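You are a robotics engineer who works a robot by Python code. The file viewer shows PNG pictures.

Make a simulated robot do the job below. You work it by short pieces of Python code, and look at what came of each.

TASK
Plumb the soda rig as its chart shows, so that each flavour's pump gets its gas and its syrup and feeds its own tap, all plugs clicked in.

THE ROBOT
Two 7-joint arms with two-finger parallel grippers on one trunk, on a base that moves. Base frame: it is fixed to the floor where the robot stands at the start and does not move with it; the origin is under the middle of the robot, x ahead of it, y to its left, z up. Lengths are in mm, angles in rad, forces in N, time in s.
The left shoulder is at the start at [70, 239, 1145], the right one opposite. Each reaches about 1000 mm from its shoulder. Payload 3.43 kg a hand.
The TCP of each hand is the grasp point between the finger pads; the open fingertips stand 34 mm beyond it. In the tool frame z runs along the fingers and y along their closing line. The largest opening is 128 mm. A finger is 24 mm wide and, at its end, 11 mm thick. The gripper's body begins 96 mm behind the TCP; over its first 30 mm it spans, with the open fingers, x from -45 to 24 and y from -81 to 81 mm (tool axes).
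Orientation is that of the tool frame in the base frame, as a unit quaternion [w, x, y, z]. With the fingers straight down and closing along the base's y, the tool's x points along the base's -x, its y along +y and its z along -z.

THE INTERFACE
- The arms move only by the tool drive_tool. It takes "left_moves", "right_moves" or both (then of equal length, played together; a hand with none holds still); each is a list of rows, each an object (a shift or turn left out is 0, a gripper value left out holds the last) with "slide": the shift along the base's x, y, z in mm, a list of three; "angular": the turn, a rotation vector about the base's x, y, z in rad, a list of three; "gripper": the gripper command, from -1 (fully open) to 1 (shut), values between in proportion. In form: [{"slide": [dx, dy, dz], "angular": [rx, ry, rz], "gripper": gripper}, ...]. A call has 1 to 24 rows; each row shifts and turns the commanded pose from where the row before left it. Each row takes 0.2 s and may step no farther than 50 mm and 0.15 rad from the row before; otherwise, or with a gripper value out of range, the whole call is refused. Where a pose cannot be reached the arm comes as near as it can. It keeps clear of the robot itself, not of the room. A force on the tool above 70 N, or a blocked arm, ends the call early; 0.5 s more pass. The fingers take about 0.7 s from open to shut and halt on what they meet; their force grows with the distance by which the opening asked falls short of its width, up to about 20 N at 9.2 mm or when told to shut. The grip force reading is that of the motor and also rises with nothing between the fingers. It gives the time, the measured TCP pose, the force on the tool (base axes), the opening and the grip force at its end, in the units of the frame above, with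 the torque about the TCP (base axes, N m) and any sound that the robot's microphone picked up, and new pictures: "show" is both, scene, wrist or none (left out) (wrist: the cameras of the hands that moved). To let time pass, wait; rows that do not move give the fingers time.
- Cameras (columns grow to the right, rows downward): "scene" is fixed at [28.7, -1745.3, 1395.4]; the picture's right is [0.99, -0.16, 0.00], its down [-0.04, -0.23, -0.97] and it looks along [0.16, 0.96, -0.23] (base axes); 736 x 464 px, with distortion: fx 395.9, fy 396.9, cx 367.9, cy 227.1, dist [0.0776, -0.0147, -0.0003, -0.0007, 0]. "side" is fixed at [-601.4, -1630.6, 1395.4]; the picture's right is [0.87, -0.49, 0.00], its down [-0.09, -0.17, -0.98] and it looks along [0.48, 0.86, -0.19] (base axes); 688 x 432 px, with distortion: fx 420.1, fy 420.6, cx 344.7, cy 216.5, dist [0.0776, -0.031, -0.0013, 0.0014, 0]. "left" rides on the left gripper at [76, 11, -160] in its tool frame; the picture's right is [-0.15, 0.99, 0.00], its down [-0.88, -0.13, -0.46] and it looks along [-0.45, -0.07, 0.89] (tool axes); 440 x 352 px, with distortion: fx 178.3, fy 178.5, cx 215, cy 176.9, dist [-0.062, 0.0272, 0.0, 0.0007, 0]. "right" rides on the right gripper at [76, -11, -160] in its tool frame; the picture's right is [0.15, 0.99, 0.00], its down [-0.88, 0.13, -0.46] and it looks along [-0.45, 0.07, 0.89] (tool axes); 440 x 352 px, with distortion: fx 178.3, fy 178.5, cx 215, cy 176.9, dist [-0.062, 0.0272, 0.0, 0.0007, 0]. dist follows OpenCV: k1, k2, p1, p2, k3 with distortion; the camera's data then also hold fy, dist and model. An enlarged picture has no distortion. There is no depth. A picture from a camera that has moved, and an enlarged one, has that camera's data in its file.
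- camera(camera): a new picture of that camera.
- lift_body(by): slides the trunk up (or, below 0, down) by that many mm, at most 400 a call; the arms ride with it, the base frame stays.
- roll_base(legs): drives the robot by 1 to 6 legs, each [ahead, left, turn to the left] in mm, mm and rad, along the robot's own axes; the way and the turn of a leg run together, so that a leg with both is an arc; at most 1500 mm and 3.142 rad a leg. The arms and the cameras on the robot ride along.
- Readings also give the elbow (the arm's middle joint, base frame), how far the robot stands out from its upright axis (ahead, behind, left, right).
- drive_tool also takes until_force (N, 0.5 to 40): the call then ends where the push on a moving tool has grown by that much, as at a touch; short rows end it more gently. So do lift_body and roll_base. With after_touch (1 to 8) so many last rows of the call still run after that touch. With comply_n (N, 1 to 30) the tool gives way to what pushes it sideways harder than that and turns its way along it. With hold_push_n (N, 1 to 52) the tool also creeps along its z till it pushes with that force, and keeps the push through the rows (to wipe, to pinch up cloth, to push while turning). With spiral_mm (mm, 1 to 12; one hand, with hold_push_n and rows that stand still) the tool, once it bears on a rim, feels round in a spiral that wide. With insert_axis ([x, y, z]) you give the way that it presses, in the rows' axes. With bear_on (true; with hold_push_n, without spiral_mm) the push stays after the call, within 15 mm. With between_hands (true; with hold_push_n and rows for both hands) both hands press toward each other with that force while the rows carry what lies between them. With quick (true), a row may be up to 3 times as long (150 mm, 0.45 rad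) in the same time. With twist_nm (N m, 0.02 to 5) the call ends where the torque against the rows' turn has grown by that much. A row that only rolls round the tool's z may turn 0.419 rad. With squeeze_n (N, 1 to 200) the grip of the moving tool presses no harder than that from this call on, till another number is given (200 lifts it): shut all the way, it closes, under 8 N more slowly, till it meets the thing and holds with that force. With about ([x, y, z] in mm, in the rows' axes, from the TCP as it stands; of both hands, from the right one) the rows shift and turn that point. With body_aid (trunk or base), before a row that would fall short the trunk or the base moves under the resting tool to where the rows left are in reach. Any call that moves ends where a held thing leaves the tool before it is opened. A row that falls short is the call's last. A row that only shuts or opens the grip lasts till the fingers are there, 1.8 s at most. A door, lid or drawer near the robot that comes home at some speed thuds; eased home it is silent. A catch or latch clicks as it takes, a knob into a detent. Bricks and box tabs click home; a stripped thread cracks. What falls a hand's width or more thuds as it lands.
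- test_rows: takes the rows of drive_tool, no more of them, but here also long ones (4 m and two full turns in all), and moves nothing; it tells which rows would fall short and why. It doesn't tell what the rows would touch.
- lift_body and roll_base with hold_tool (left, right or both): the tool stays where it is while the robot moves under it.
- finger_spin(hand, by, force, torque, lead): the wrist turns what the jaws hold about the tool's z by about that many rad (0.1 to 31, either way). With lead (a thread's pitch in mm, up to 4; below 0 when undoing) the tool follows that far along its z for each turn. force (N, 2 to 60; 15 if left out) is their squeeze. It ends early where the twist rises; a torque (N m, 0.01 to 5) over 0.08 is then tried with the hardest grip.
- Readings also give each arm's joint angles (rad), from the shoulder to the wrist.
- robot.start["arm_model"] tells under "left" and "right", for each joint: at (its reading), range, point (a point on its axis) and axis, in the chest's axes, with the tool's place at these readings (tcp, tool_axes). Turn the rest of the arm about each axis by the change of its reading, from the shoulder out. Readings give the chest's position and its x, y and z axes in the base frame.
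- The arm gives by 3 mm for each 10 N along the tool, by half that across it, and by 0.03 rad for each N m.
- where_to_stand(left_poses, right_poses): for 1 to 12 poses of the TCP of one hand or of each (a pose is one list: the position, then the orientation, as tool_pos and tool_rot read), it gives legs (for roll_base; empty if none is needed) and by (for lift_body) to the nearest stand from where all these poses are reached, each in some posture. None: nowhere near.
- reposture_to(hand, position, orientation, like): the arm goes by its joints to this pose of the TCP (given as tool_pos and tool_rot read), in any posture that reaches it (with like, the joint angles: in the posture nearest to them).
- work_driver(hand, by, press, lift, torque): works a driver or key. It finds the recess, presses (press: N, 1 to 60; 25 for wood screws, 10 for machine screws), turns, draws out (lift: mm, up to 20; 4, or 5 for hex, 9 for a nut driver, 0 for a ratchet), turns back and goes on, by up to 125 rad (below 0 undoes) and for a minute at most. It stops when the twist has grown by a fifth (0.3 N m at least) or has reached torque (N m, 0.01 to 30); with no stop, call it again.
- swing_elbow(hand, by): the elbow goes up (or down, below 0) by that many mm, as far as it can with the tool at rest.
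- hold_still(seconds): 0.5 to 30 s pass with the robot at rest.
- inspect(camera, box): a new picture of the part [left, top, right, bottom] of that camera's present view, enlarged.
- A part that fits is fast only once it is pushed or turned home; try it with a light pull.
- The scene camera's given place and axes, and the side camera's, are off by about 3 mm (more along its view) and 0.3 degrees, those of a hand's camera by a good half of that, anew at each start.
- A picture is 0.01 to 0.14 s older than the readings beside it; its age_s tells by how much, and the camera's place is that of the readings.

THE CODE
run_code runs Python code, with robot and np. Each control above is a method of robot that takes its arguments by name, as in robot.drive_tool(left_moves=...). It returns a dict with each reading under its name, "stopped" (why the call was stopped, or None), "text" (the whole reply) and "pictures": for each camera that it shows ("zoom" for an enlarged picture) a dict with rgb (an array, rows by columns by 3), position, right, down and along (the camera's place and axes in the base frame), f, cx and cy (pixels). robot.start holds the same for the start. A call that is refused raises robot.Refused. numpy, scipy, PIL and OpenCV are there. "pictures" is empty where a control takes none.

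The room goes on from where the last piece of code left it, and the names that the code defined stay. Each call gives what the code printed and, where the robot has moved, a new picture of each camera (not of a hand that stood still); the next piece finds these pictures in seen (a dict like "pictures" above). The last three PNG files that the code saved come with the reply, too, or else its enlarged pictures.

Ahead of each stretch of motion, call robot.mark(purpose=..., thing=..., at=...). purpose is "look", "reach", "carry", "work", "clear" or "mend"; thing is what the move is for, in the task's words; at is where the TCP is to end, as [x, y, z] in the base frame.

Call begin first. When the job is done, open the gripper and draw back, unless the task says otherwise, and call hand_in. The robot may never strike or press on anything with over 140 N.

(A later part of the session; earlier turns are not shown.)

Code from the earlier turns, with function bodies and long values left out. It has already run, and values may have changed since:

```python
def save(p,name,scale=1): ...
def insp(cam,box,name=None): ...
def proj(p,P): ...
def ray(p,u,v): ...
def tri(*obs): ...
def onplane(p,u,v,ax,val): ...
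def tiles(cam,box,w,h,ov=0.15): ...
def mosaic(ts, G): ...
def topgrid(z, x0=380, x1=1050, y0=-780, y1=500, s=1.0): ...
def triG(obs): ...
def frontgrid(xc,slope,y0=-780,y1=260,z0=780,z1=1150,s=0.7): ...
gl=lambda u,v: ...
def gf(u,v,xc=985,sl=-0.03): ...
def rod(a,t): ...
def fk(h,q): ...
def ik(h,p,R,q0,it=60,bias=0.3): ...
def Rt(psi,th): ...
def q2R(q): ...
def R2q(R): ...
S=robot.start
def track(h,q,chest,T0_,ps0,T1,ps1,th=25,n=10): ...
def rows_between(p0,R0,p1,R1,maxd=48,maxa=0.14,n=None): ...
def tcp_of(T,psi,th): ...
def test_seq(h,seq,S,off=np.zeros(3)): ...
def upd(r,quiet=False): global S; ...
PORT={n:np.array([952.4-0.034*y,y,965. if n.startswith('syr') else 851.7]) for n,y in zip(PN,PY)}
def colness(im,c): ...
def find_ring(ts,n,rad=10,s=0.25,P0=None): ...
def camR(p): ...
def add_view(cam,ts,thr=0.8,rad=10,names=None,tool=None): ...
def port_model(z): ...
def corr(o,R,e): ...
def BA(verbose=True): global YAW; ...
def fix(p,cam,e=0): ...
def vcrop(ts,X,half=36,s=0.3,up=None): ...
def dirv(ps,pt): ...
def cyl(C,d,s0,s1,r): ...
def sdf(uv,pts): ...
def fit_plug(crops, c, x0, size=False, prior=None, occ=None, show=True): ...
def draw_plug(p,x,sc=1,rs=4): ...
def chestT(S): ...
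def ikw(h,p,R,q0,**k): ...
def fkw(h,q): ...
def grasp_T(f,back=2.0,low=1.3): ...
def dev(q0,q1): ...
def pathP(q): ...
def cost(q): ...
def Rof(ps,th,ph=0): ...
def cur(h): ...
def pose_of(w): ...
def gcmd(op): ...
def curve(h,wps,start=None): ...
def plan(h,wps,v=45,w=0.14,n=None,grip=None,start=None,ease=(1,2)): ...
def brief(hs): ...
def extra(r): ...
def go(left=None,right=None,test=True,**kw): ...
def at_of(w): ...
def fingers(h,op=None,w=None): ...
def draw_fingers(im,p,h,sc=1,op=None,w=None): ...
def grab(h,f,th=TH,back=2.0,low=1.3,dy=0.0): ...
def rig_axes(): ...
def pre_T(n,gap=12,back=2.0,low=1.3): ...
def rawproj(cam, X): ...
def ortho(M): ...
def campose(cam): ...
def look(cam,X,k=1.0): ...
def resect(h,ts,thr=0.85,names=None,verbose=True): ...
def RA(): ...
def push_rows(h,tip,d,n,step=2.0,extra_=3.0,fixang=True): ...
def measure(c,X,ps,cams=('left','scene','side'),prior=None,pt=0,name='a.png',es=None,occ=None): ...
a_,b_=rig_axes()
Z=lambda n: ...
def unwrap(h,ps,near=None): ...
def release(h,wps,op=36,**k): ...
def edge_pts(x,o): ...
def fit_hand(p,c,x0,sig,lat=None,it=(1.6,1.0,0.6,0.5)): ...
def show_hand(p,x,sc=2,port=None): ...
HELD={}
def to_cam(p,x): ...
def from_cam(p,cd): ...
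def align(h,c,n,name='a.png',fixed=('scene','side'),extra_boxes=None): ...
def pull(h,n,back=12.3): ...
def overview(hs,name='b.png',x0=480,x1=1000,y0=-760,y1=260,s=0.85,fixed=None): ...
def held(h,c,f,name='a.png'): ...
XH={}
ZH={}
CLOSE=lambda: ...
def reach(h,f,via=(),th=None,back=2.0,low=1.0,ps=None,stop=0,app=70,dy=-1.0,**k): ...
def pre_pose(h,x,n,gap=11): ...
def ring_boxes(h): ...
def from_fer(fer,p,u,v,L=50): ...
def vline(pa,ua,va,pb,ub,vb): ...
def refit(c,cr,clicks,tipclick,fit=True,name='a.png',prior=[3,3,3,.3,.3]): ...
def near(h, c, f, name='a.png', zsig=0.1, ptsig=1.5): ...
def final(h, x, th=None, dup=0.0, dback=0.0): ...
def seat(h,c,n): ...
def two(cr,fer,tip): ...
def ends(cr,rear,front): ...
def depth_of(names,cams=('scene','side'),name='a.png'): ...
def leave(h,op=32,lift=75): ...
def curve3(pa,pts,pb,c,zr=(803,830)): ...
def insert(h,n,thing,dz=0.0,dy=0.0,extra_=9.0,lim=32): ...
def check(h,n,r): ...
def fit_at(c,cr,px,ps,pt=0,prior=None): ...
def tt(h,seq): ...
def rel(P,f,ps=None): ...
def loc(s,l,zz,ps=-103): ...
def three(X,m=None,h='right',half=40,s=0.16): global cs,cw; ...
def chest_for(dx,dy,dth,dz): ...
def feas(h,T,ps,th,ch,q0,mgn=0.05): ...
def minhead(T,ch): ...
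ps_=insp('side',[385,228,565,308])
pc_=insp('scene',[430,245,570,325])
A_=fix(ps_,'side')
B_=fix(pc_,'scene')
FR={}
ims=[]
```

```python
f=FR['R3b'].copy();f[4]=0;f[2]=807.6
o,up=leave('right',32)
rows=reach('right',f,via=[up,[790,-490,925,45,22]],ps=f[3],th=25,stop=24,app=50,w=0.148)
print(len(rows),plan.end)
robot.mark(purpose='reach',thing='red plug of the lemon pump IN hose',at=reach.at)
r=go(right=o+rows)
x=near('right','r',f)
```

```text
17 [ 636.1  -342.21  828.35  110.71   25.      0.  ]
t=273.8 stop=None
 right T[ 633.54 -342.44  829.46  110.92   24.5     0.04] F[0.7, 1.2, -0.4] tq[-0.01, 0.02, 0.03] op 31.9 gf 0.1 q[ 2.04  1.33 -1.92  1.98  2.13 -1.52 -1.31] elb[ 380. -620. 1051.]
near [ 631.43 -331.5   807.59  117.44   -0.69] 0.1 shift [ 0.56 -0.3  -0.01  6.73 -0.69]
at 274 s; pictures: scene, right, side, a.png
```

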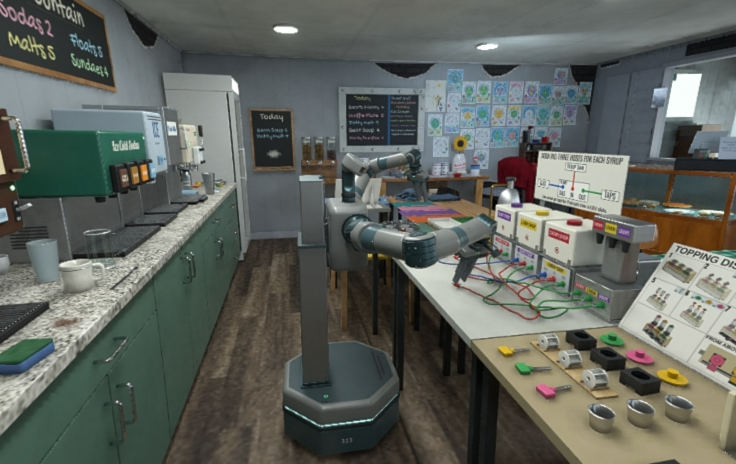

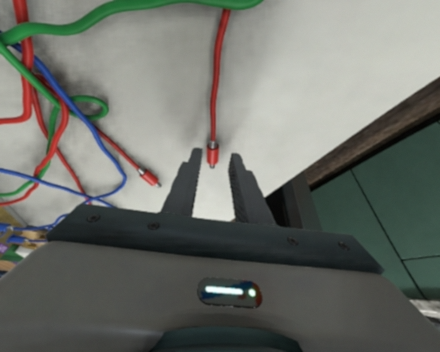

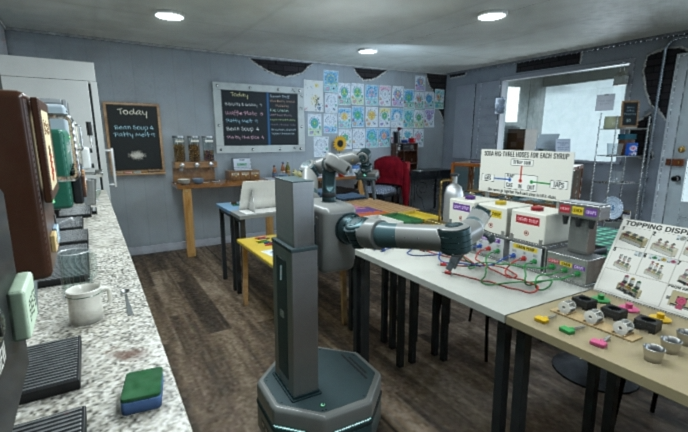

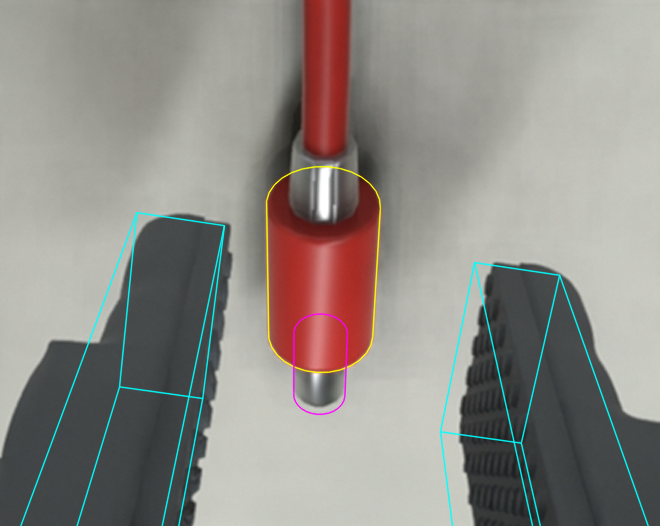

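```python
r=go(right=final('right',x,th=25,dup=-0.3,dback=0.5))
xh=held('right','r',x)
wp=pre_pose('right',XH['right'],'syrL');print(wp,PORT['syrL'])
```

```text
T aim [ 634.21 -333.06  805.33] corner z 800.3
['left_mean force: [0.2, -0.04, 0.05]', 'right_mean force: [-0.34, 0.17, -0.17]']
t=275.4 stop=None
 right T[ 633.22 -333.55  806.41  117.55   25.12   -0.19] F[-0.4, 0.4, -0.6] tq[-0.01, 0.0, 0.04] op 14.8 gf 20.0 q[ 1.98  1.3  -1.92  1.97  2.12 -1.49 -1.42] elb[ 397. -613. 1050.]
held [ 631.83 -328.7   807.58  117.82   -0.56] [  0.08 -16.42 209.98] rms 0.94 vs T [ 4.94 -1.01  1.17]
[ 924.65 -244.91  963.47    1.7    25.68] [ 967.52 -242.14  964.08]
at 275 s; pictures: scene, right, side, a.png
```

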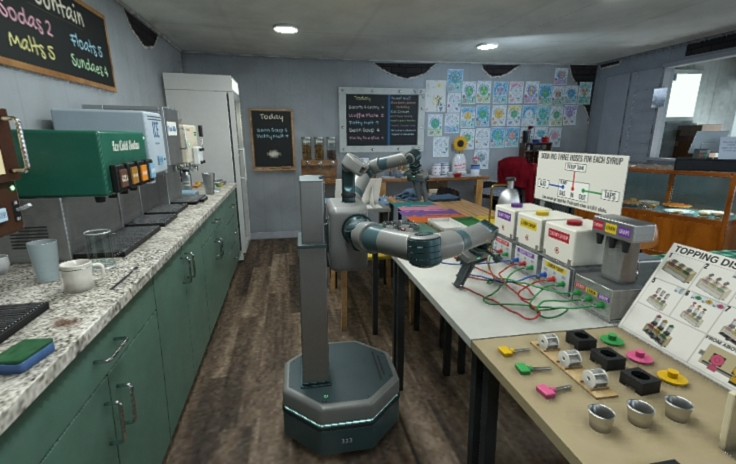

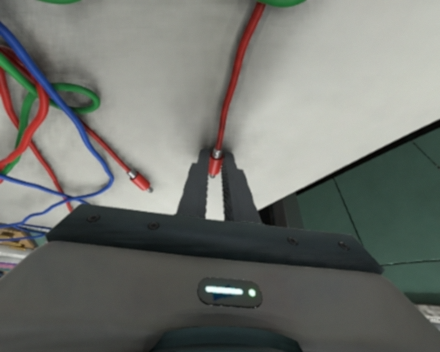

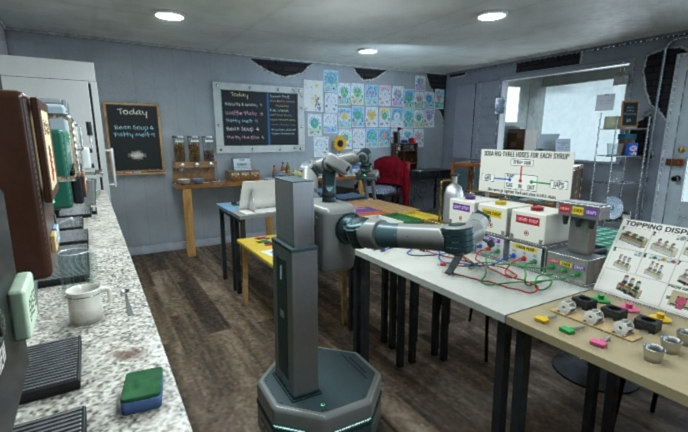

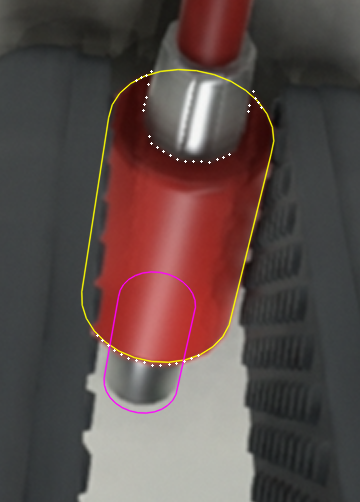

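```python
three(xh,half=30,s=0.12)
```

```text
at 275 s; pictures: a.png
```

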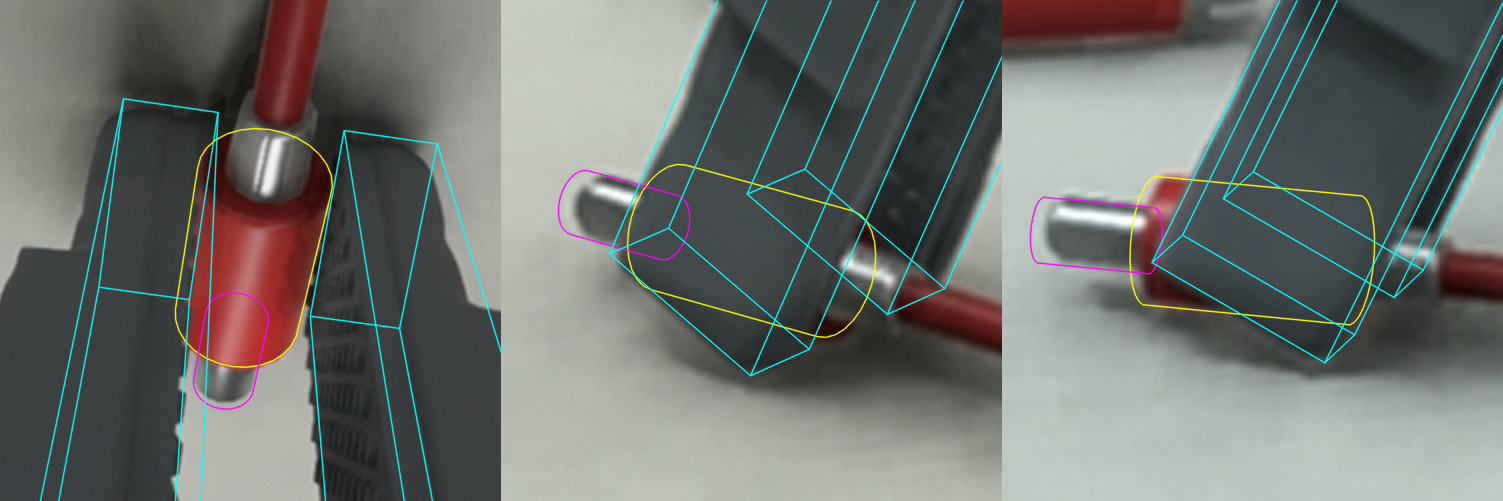

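```python
def rescale(h,k):
    HELD[h]=(HELD[h][0]*k,HELD[h][1]);XH[h]=from_cam(ZH[h],HELD[h]);print(XH[h])
rescale('right',208.2/210)
wp=pre_pose('right',XH['right'],'syrL');print(wp)
w=cur('right');lift=w.copy();lift[:3]+=[3,8,35];lift[3]-=5
mid=[800,-250,955,30,24]
rows=plan('right',[lift,[690,-270,900,80,24],mid],v=34,w=0.13);print(len(rows))
robot.mark(purpose='carry',thing='red plug to the LEMON SYRUP tank',at=at_of(wp))
r=go(right=rows)
def views():
    global ps_,pc_
    ps_=insp('side',[385,222,565,308]);pc_=insp('scene',[430,238,580,325])
    save(ps_,'b.png',1.6);save(pc_,'c.png',1.5)
views()
```

```text
[ 632.54 -329.83  808.8   117.82   -0.56]
[ 926.   -244.87  962.26    1.7    25.68]
14
t=278.6 stop=None
 right T[ 800.41 -250.14  953.79   30.09   23.8     0.54] F[-0.2, -2.0, -1.9] tq[0.0, 0.0, 0.05] op 14.8 gf 19.5 q[ 2.29  0.97 -1.97  1.92  1.86 -1.24  0.38] elb[ 468. -545. 1164.]
at 279 s; pictures: scene, right, side, b.png, c.png
```

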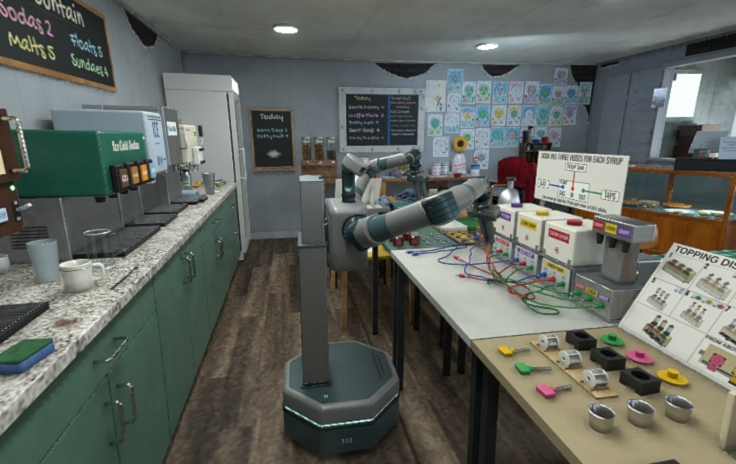

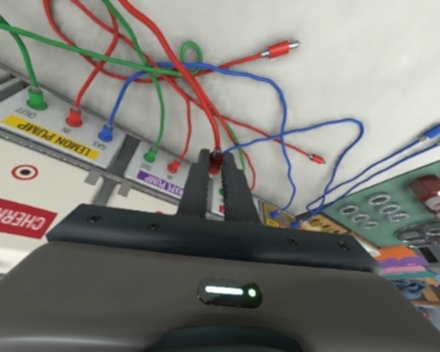

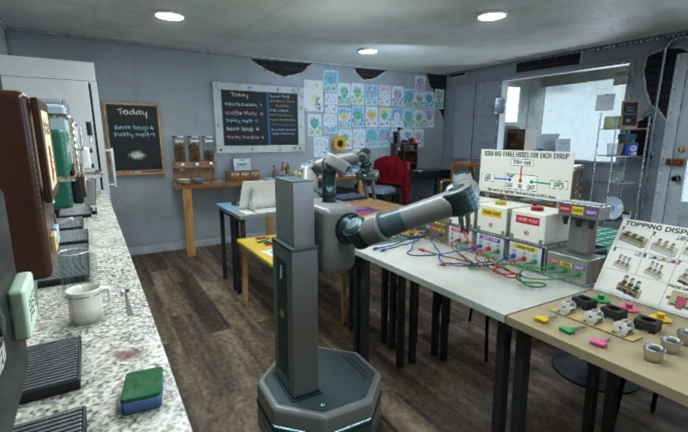

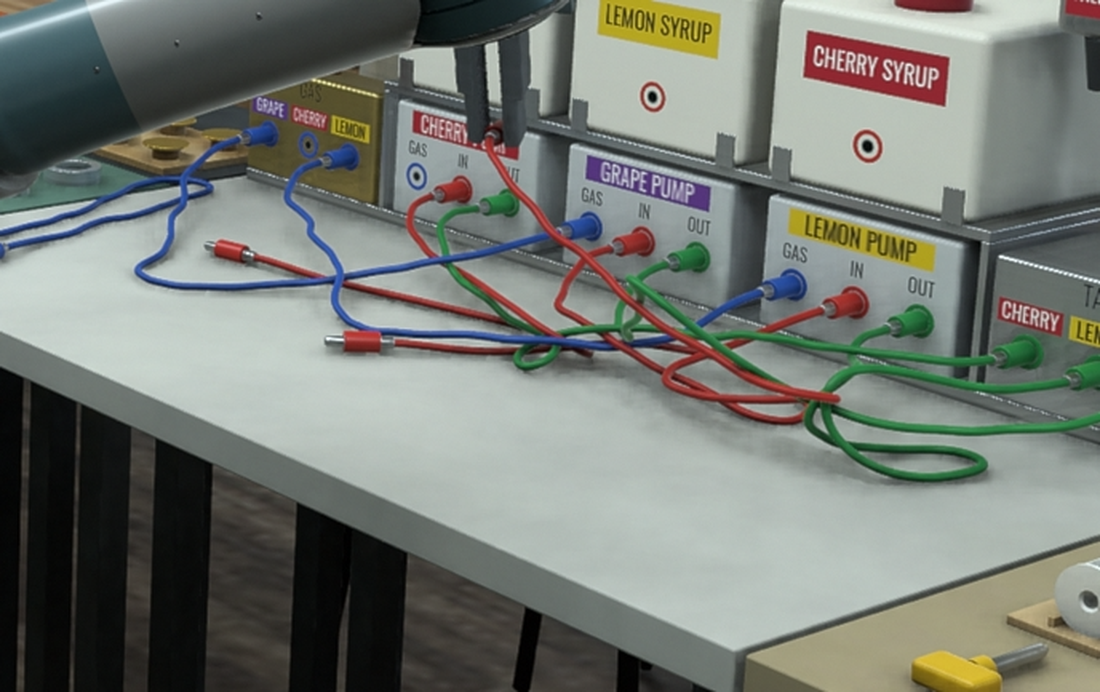

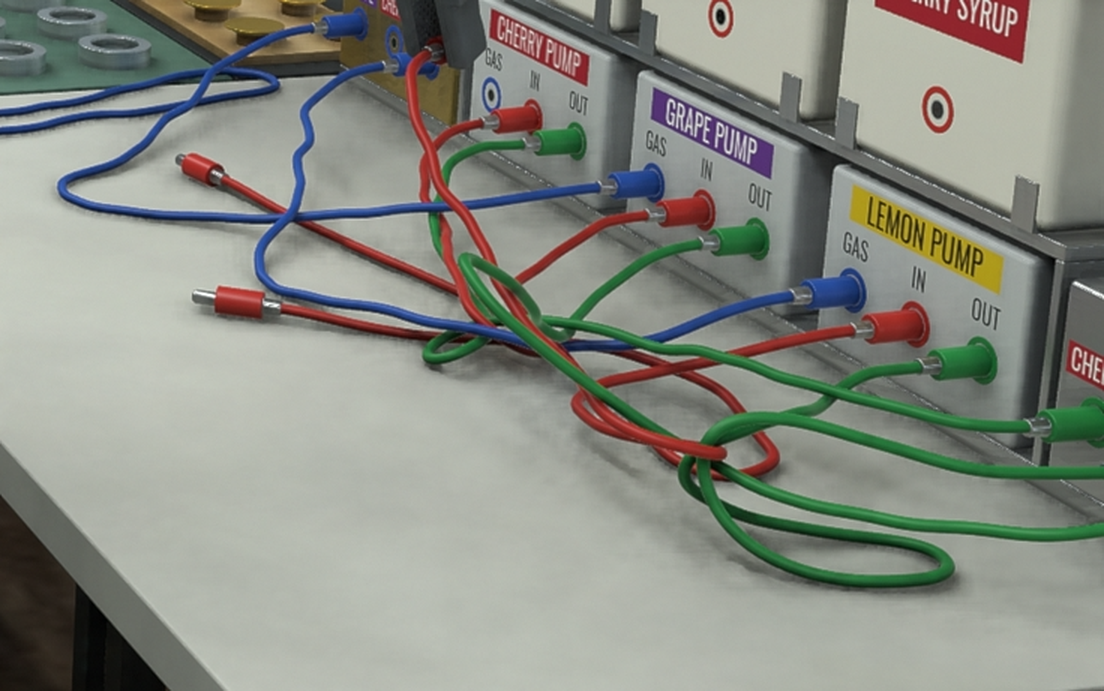

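```python
rows=plan('right',[[*(wp[:3]-a_*55+[0,0,2]),9,wp[4]],wp],v=25,w=0.12);print(len(rows))
r=go(right=rows,until_force=6)
print(ring_boxes('right'))
if not r['stopped']: x=align('right','r','syrL',extra_boxes=ring_boxes('right'))
```

```text
7
t=284.1 stop=None
 right T[ 925.7  -244.18  964.19    1.86   25.42   -0.42] F[-0.9, -1.3, -1.0] tq[-0.02, 0.01, 0.09] op 14.8 gf 20.3 q[ 2.24  0.69 -2.06  1.59  1.75 -1.22  0.8 ] elb[ 544. -457. 1207.]
[[55, 132, 128, 190], [327, 169, 400, 227], [330, 119, 403, 177], [367, 129, 440, 187]]
resect ['gasC', 'Cgas', 'syrG', 'syrC'] [ 0.53 -0.76 -0.65] [0.65 0.47 0.  ] rms 0.09
carried [-12.36   0.91   0.64] [ 2.   -0.32] | refit tip [-12.94   1.03   0.16] [ 2.03 -1.32] rms 0.67
at 284 s; pictures: scene, right, side, a.png
```

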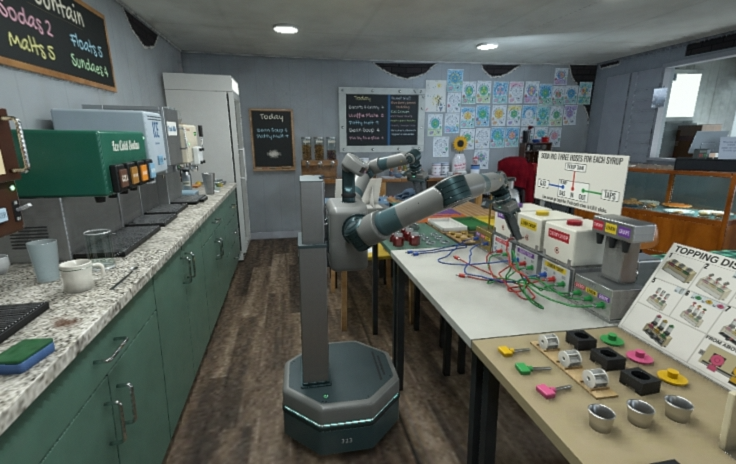

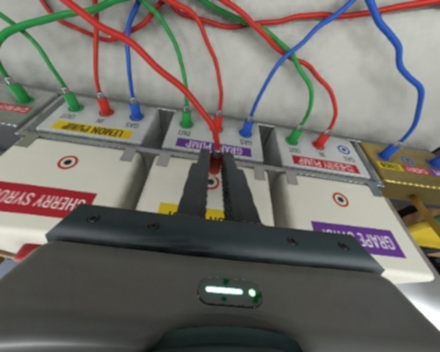

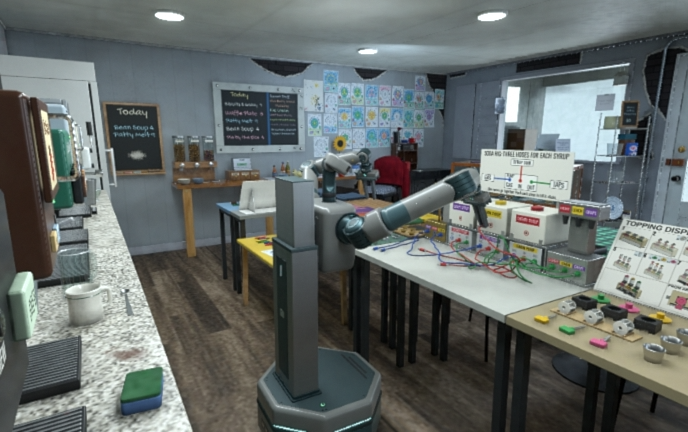

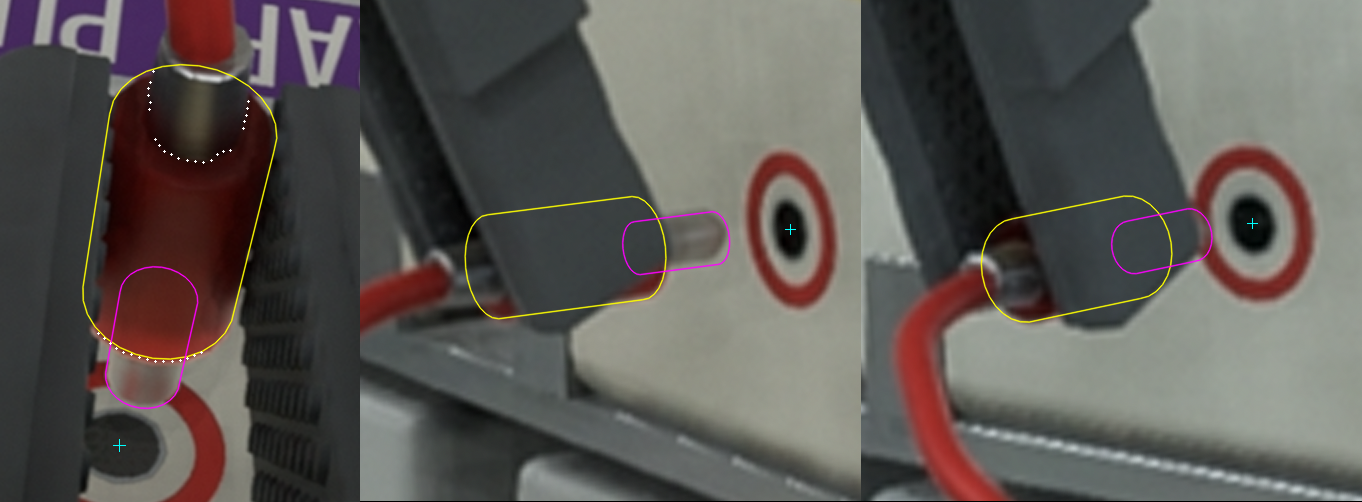

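```python
align.d=dirv(2.0,-0.5)
r=insert('right','syrL','red plug into the LEMON SYRUP tank port',dz=0.1,dy=0.0,extra_=8.5)
save(seat('right','r','syrL'),'a.png');views()
```

```text
['heard: snap']
t=287.0 stop=None
 right T[ 953.44 -243.81  961.77    1.3    24.96   -0.05] F[-21.8, -1.9, 1.2] tq[-0.03, 0.46, 0.08] op 14.7 gf 20.3 q[ 2.18  0.64 -2.04  1.46  1.77 -1.23  0.73] elb[ 564. -444. 1196.]
moved [27.75 -0.45 -2.42] need 26.9
t=288.1 stop=None
 right T[ 952.98 -242.93  962.63    1.59   26.71   -0.26] F[9.0, -0.4, 0.0] tq[-0.05, -0.25, 0.04] op 14.7 gf 20.1 q[ 2.2   0.66 -2.04  1.52  1.73 -1.2   0.77] elb[ 557. -450. 1199.]
pull 9.0 N, moved [-0.44  0.89  0.85]
HOLDS ['tapG', 'Gout', 'Ggas', 'Cout', 'Cin', 'gasG', 'Lin', 'Lgas', 'tapL', 'Lout', 'gasL', 'Gin', 'tapC', 'syrL']
syrL front face rel [-0.38 -0.23 -0.2 ] [ 1.47 -0.9 ]
at 288 s; pictures: scene, right, side, a.png, b.png, c.png
```

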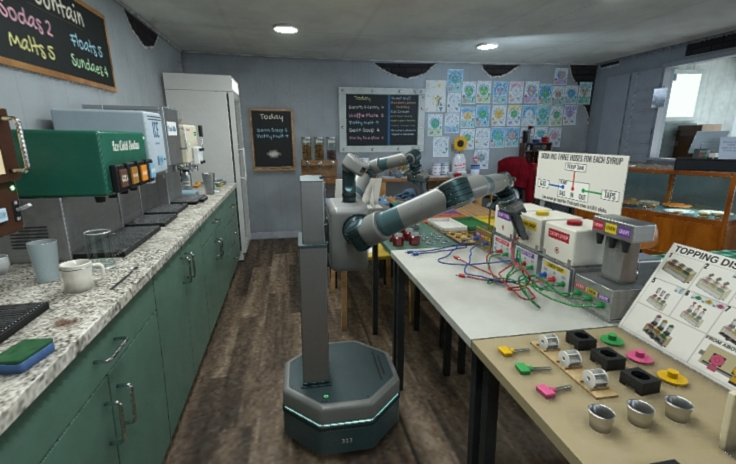

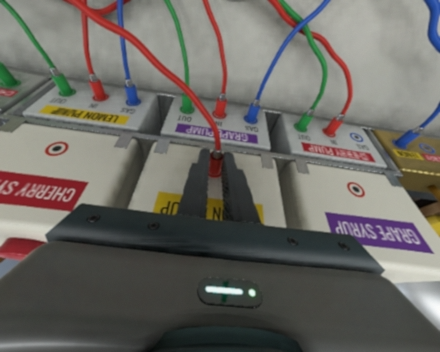

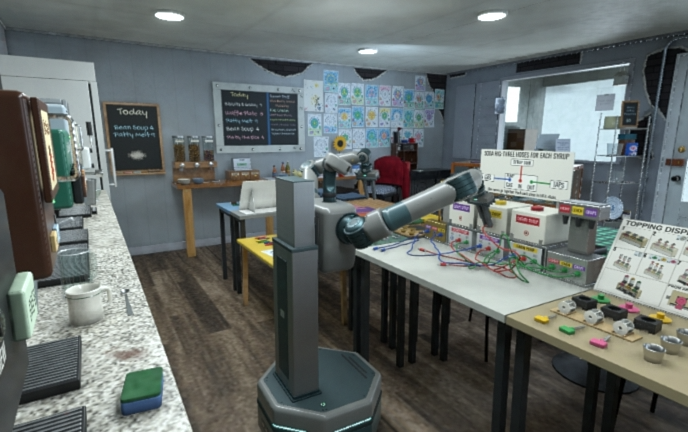

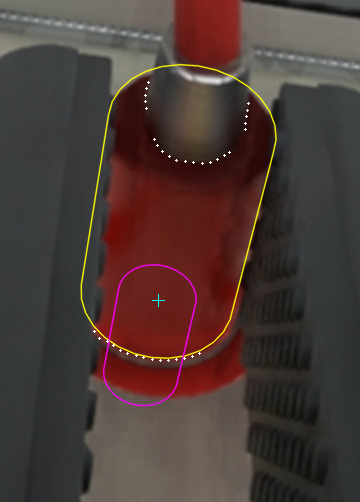

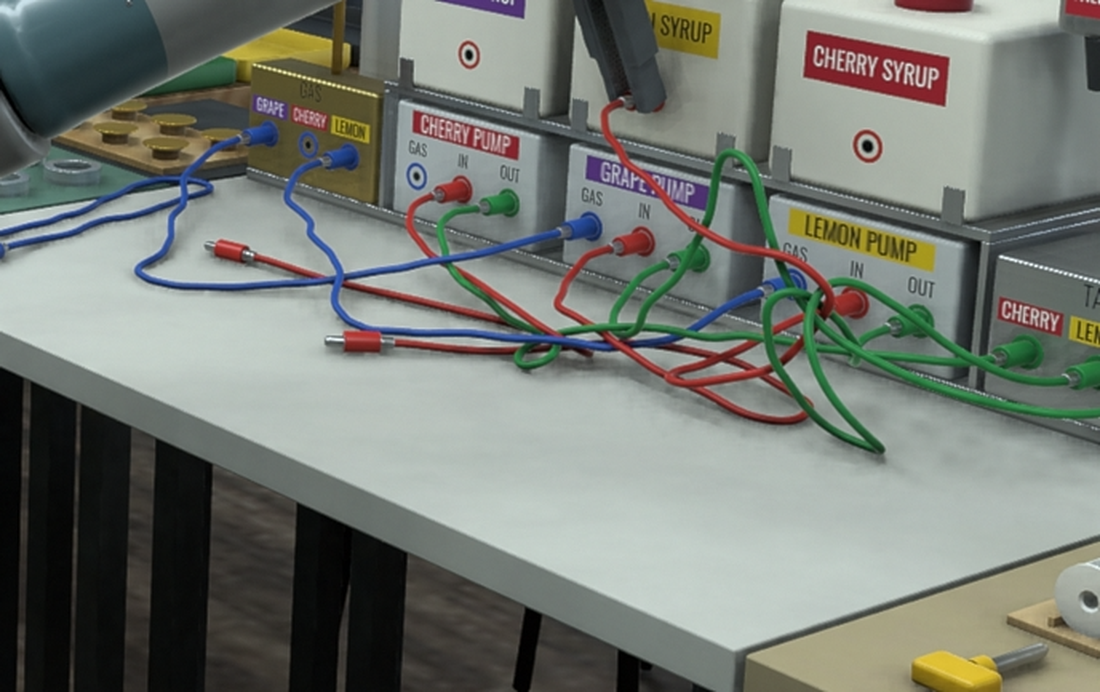

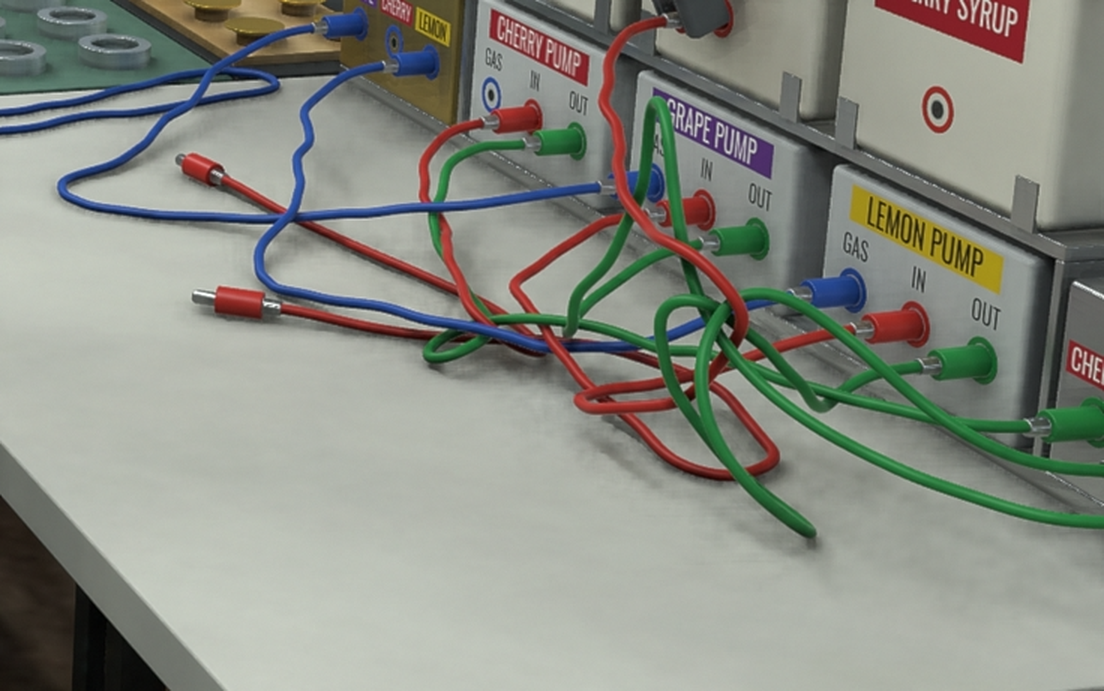

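```python
f=measure('r',FR['R1a'][:3],FR['R1a'][3],cams=('scene','side'),prior=[0,0,0,0,0.5]);f=f[:5].copy();f[4]=0;f[2]=807.6;f[3]+=3
o,up=leave('right',32,lift=60)
rows=reach('right',f,via=[up,[835,-130,985,45,24]],ps=f[3],th=25,stop=24,app=50,w=0.148)
print(len(rows),plan.end)
robot.mark(purpose='reach',thing='red plug of the cherry pump IN hose',at=reach.at)
r=go(right=o+rows)
x=near('right','r',f)
```

```text
fit [765.69   5.63 807.53  98.05  -2.12] 0.18
15 [769.    -6.1  828.35 101.05  25.     0.  ]
t=293.9 stop=None
 right T[764.31  -7.54 826.47 100.87  24.54   0.04] F[-0.5, 0.5, -0.1] tq[0.01, 0.01, -0.03] op 31.7 gf 0.1 q[ 1.83  0.58 -1.73  1.78  2.02 -1.15 -0.64] elb[ 626. -414. 1092.]
near [766.22   4.69 807.59 104.8   -0.73] 0.12 shift [ 0.53 -0.94 -0.01  3.75 -0.73]
at 294 s; pictures: scene, right, side, a.png
```

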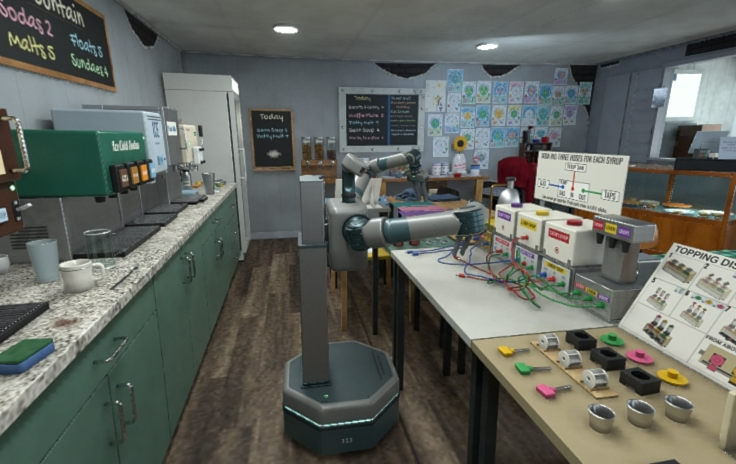

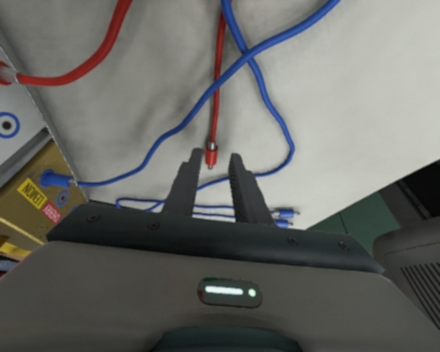

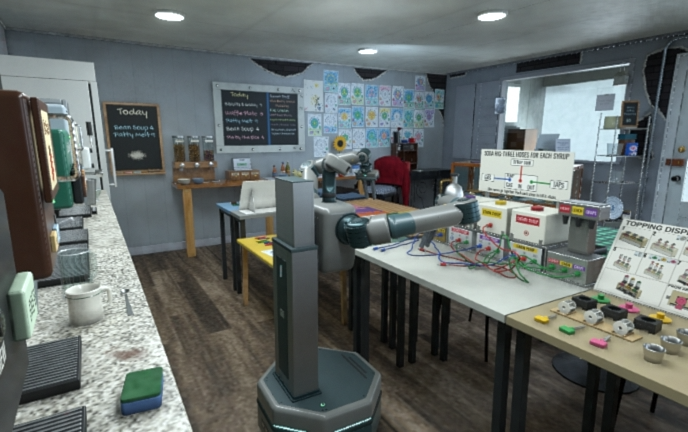

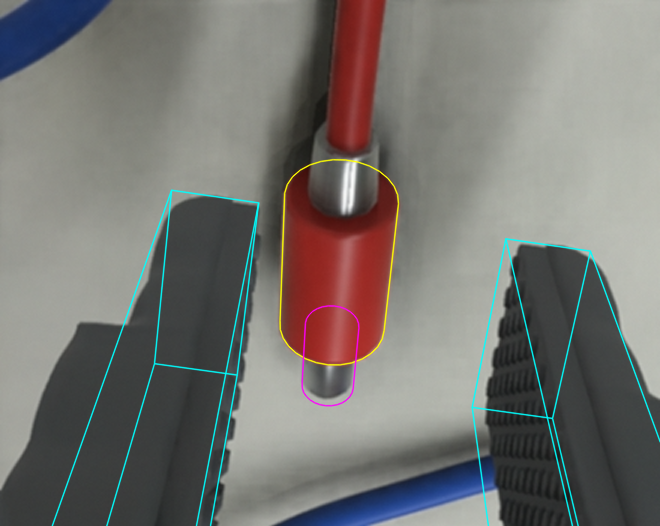

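```python
r=go(right=final('right',x,th=25,dup=0.0,dback=0.5))
xh=held('right','r',x,name='d.png')
three(xh,half=30,s=0.12)
views()
```

```text
T aim [767.82   2.69 804.19] corner z 799.1
['left_mean force: [0.05, -0.04, 0.08]', 'right_mean force: [0.09, -0.03, 0.2]']
t=295.5 stop=None
 right T[766.86   2.22 806.06 104.41  24.9    0.32] F[-0.9, 0.8, 0.4] tq[-0.03, -0.05, 0.03] op 14.9 gf 20.7 q[ 1.78  0.55 -1.73  1.75  2.01 -1.15 -0.72] elb[ 635. -407. 1072.]
held [767.19   2.83 807.59 104.18  -1.7 ] [  0.22 -15.97 205.92] rms 0.75 vs T [ 0.51 -0.47  1.53]
at 296 s; pictures: scene, right, side, a.png, b.png, c.png
```

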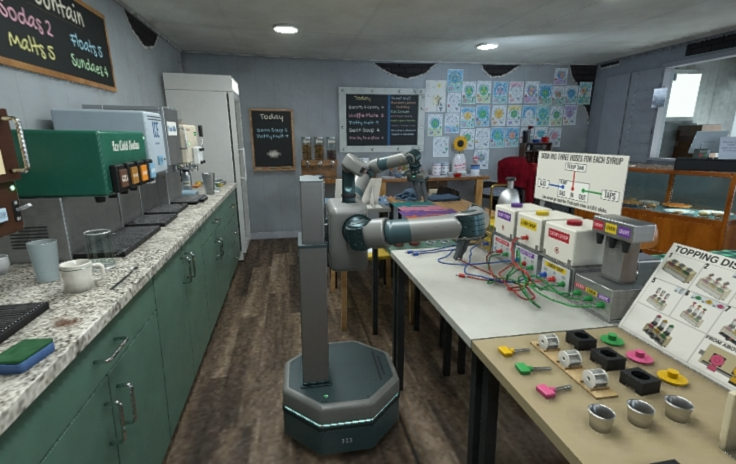

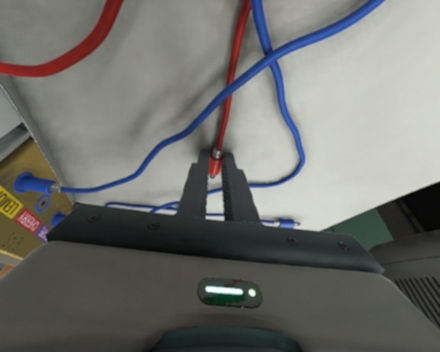

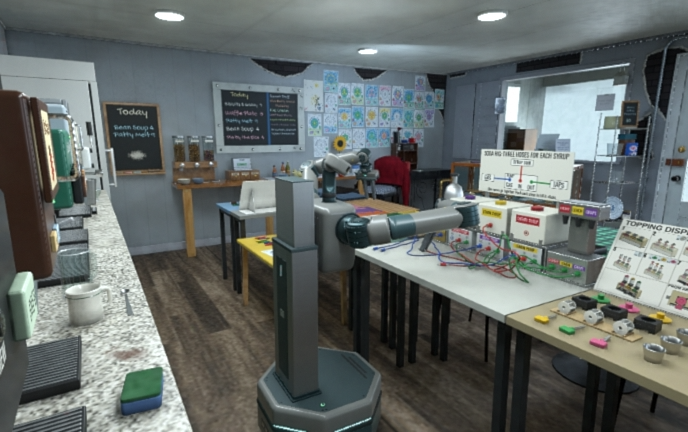

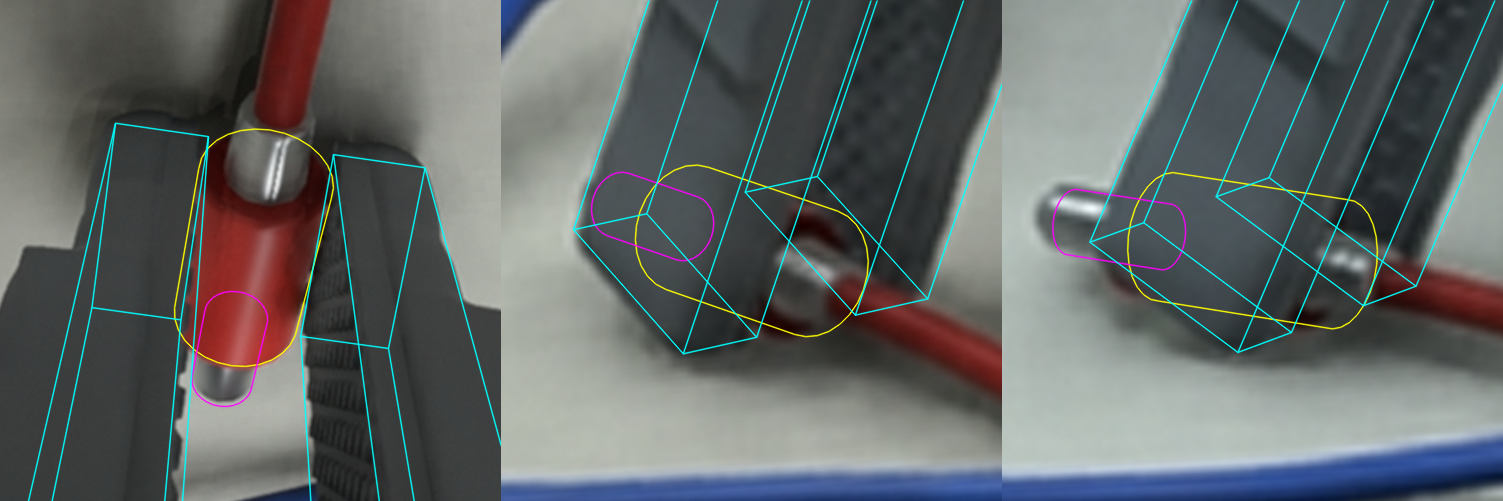

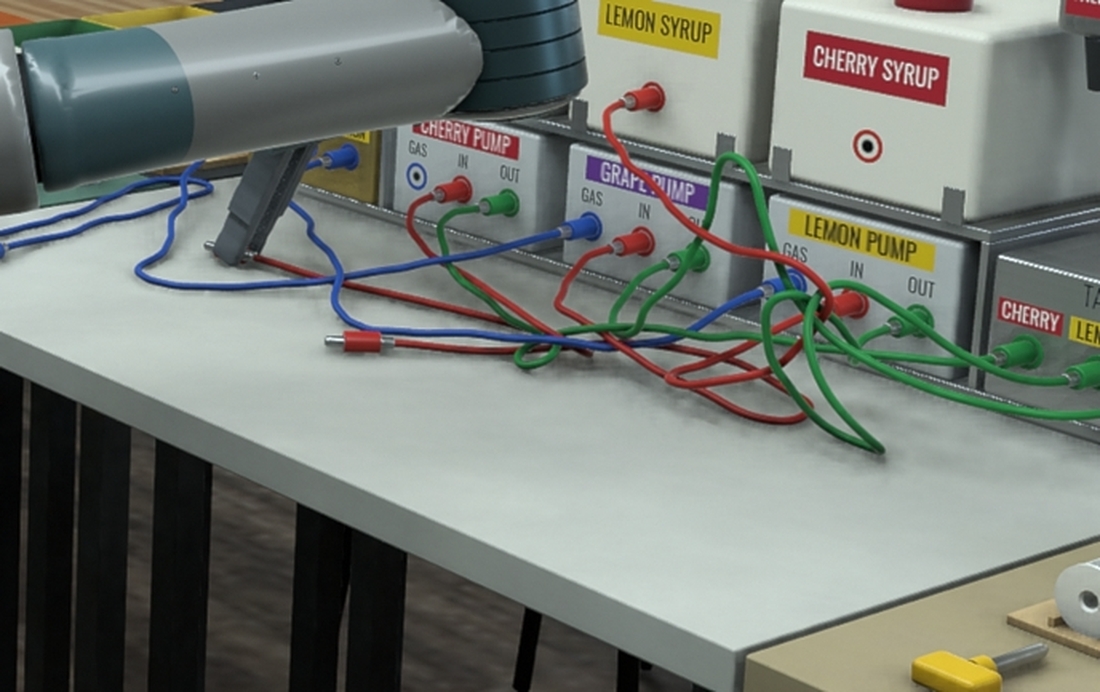

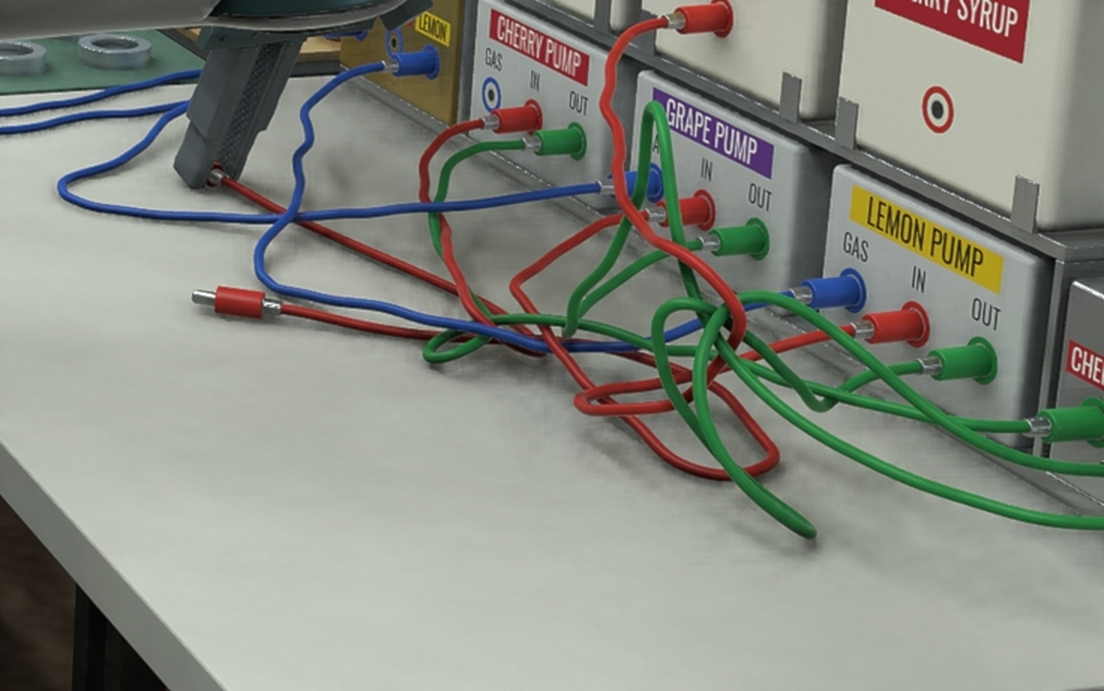

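```python
rescale('right',207.8/205.9)
A_=fix(ps_,'side');B_=fix(pc_,'scene')
for nm,pa,pb in (('G2 top',(731,157),(655,106)),('R3 hook',(829,300),(740,322)),('R3 mid',(700,228),(645,228)),('G3 top',(845,284),(765,298)),('G1 loop',(520,360),(428,355)),('B2B3',(338,280),(290,217))):
    print(nm,tri((A_,pa[0]/1.6,pa[1]/1.6),(B_,pb[0]/1.5,pb[1]/1.5)))
wp=pre_pose('right',XH['right'],'syrC');print(wp)
```

```text
[766.72   4.16 806.3  104.18  -1.7 ]
G2 top (array([ 802.56, -457.57,  981.82]), [0.3, 0.3])
R3 hook (array([ 803.74, -542.46,  903.15]), [1.26, 1.26])
R3 mid (array([ 824.12, -420.22,  913.44]), [7.17, 7.17])
G3 top (array([ 813.41, -545.67,  914.39]), [0.22, 0.22])
G1 loop (array([ 764.22, -318.92,  804.89]), [1.6, 1.6])
B2B3 (array([ 773.78, -114.22,  813.18]), [0.69, 0.69])
[ 933.45 -434.8   964.44    1.7    26.6 ]
at 296 s; pictures: none, as the robot has not moved
```

```python
w=cur('right');lift=w.copy();lift[:3]+=[1,0,40];lift[3]-=5
mid=[835,-265,1000,18,25]
rows=plan('right',[lift,[778,-70,945,70,24],mid],v=36,w=0.13,ease=(1,1));print(len(rows))
robot.mark(purpose='carry',thing='red plug to the CHERRY SYRUP tank',at=at_of(wp))
r=go(right=rows)
if np.linalg.norm(S['right_ft_force'])<3.5:
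    rows=plan('right',[[872,-385,995,0,26],[*(wp[:3]-a_*32+[0,3,10]),0,wp[4]],wp],v=25,w=0.12,ease=(0,2));print(len(rows))
    r=go(right=rows,until_force=6)
    if not r['stopped']: x=align('right','r','syrC',extra_boxes=ring_boxes('right'))
views()
```

```text
13
t=298.8 stop=None
 right T[ 836.97 -264.17 1001.04   18.29   24.83   -0.61] F[-0.4, 0.6, -0.1] tq[0.05, -0.04, -0.04] op 14.9 gf 19.6 q[ 2.32  0.9  -1.94  1.79  1.83 -1.32  0.54] elb[ 482. -521. 1188.]
10
t=307.6 stop=None
 right T[ 931.67 -434.42  962.93    1.85   26.71    0.15] F[-1.0, 1.4, -1.0] tq[0.05, 0.02, -0.06] op 14.9 gf 19.8 q[ 2.2   0.95 -2.02  1.41  1.74 -1.27  0.38] elb[ 486. -542. 1150.]
resect [] [0. 0. 0.] [0. 0. 0.] rms None
carried [-13.09  -1.5    2.26] [1.59 0.22] | refit tip [-13.42  -1.63   2.52] [1.55 0.72] rms 0.67
at 308 s; pictures: scene, right, side, a.png, b.png, c.png
```

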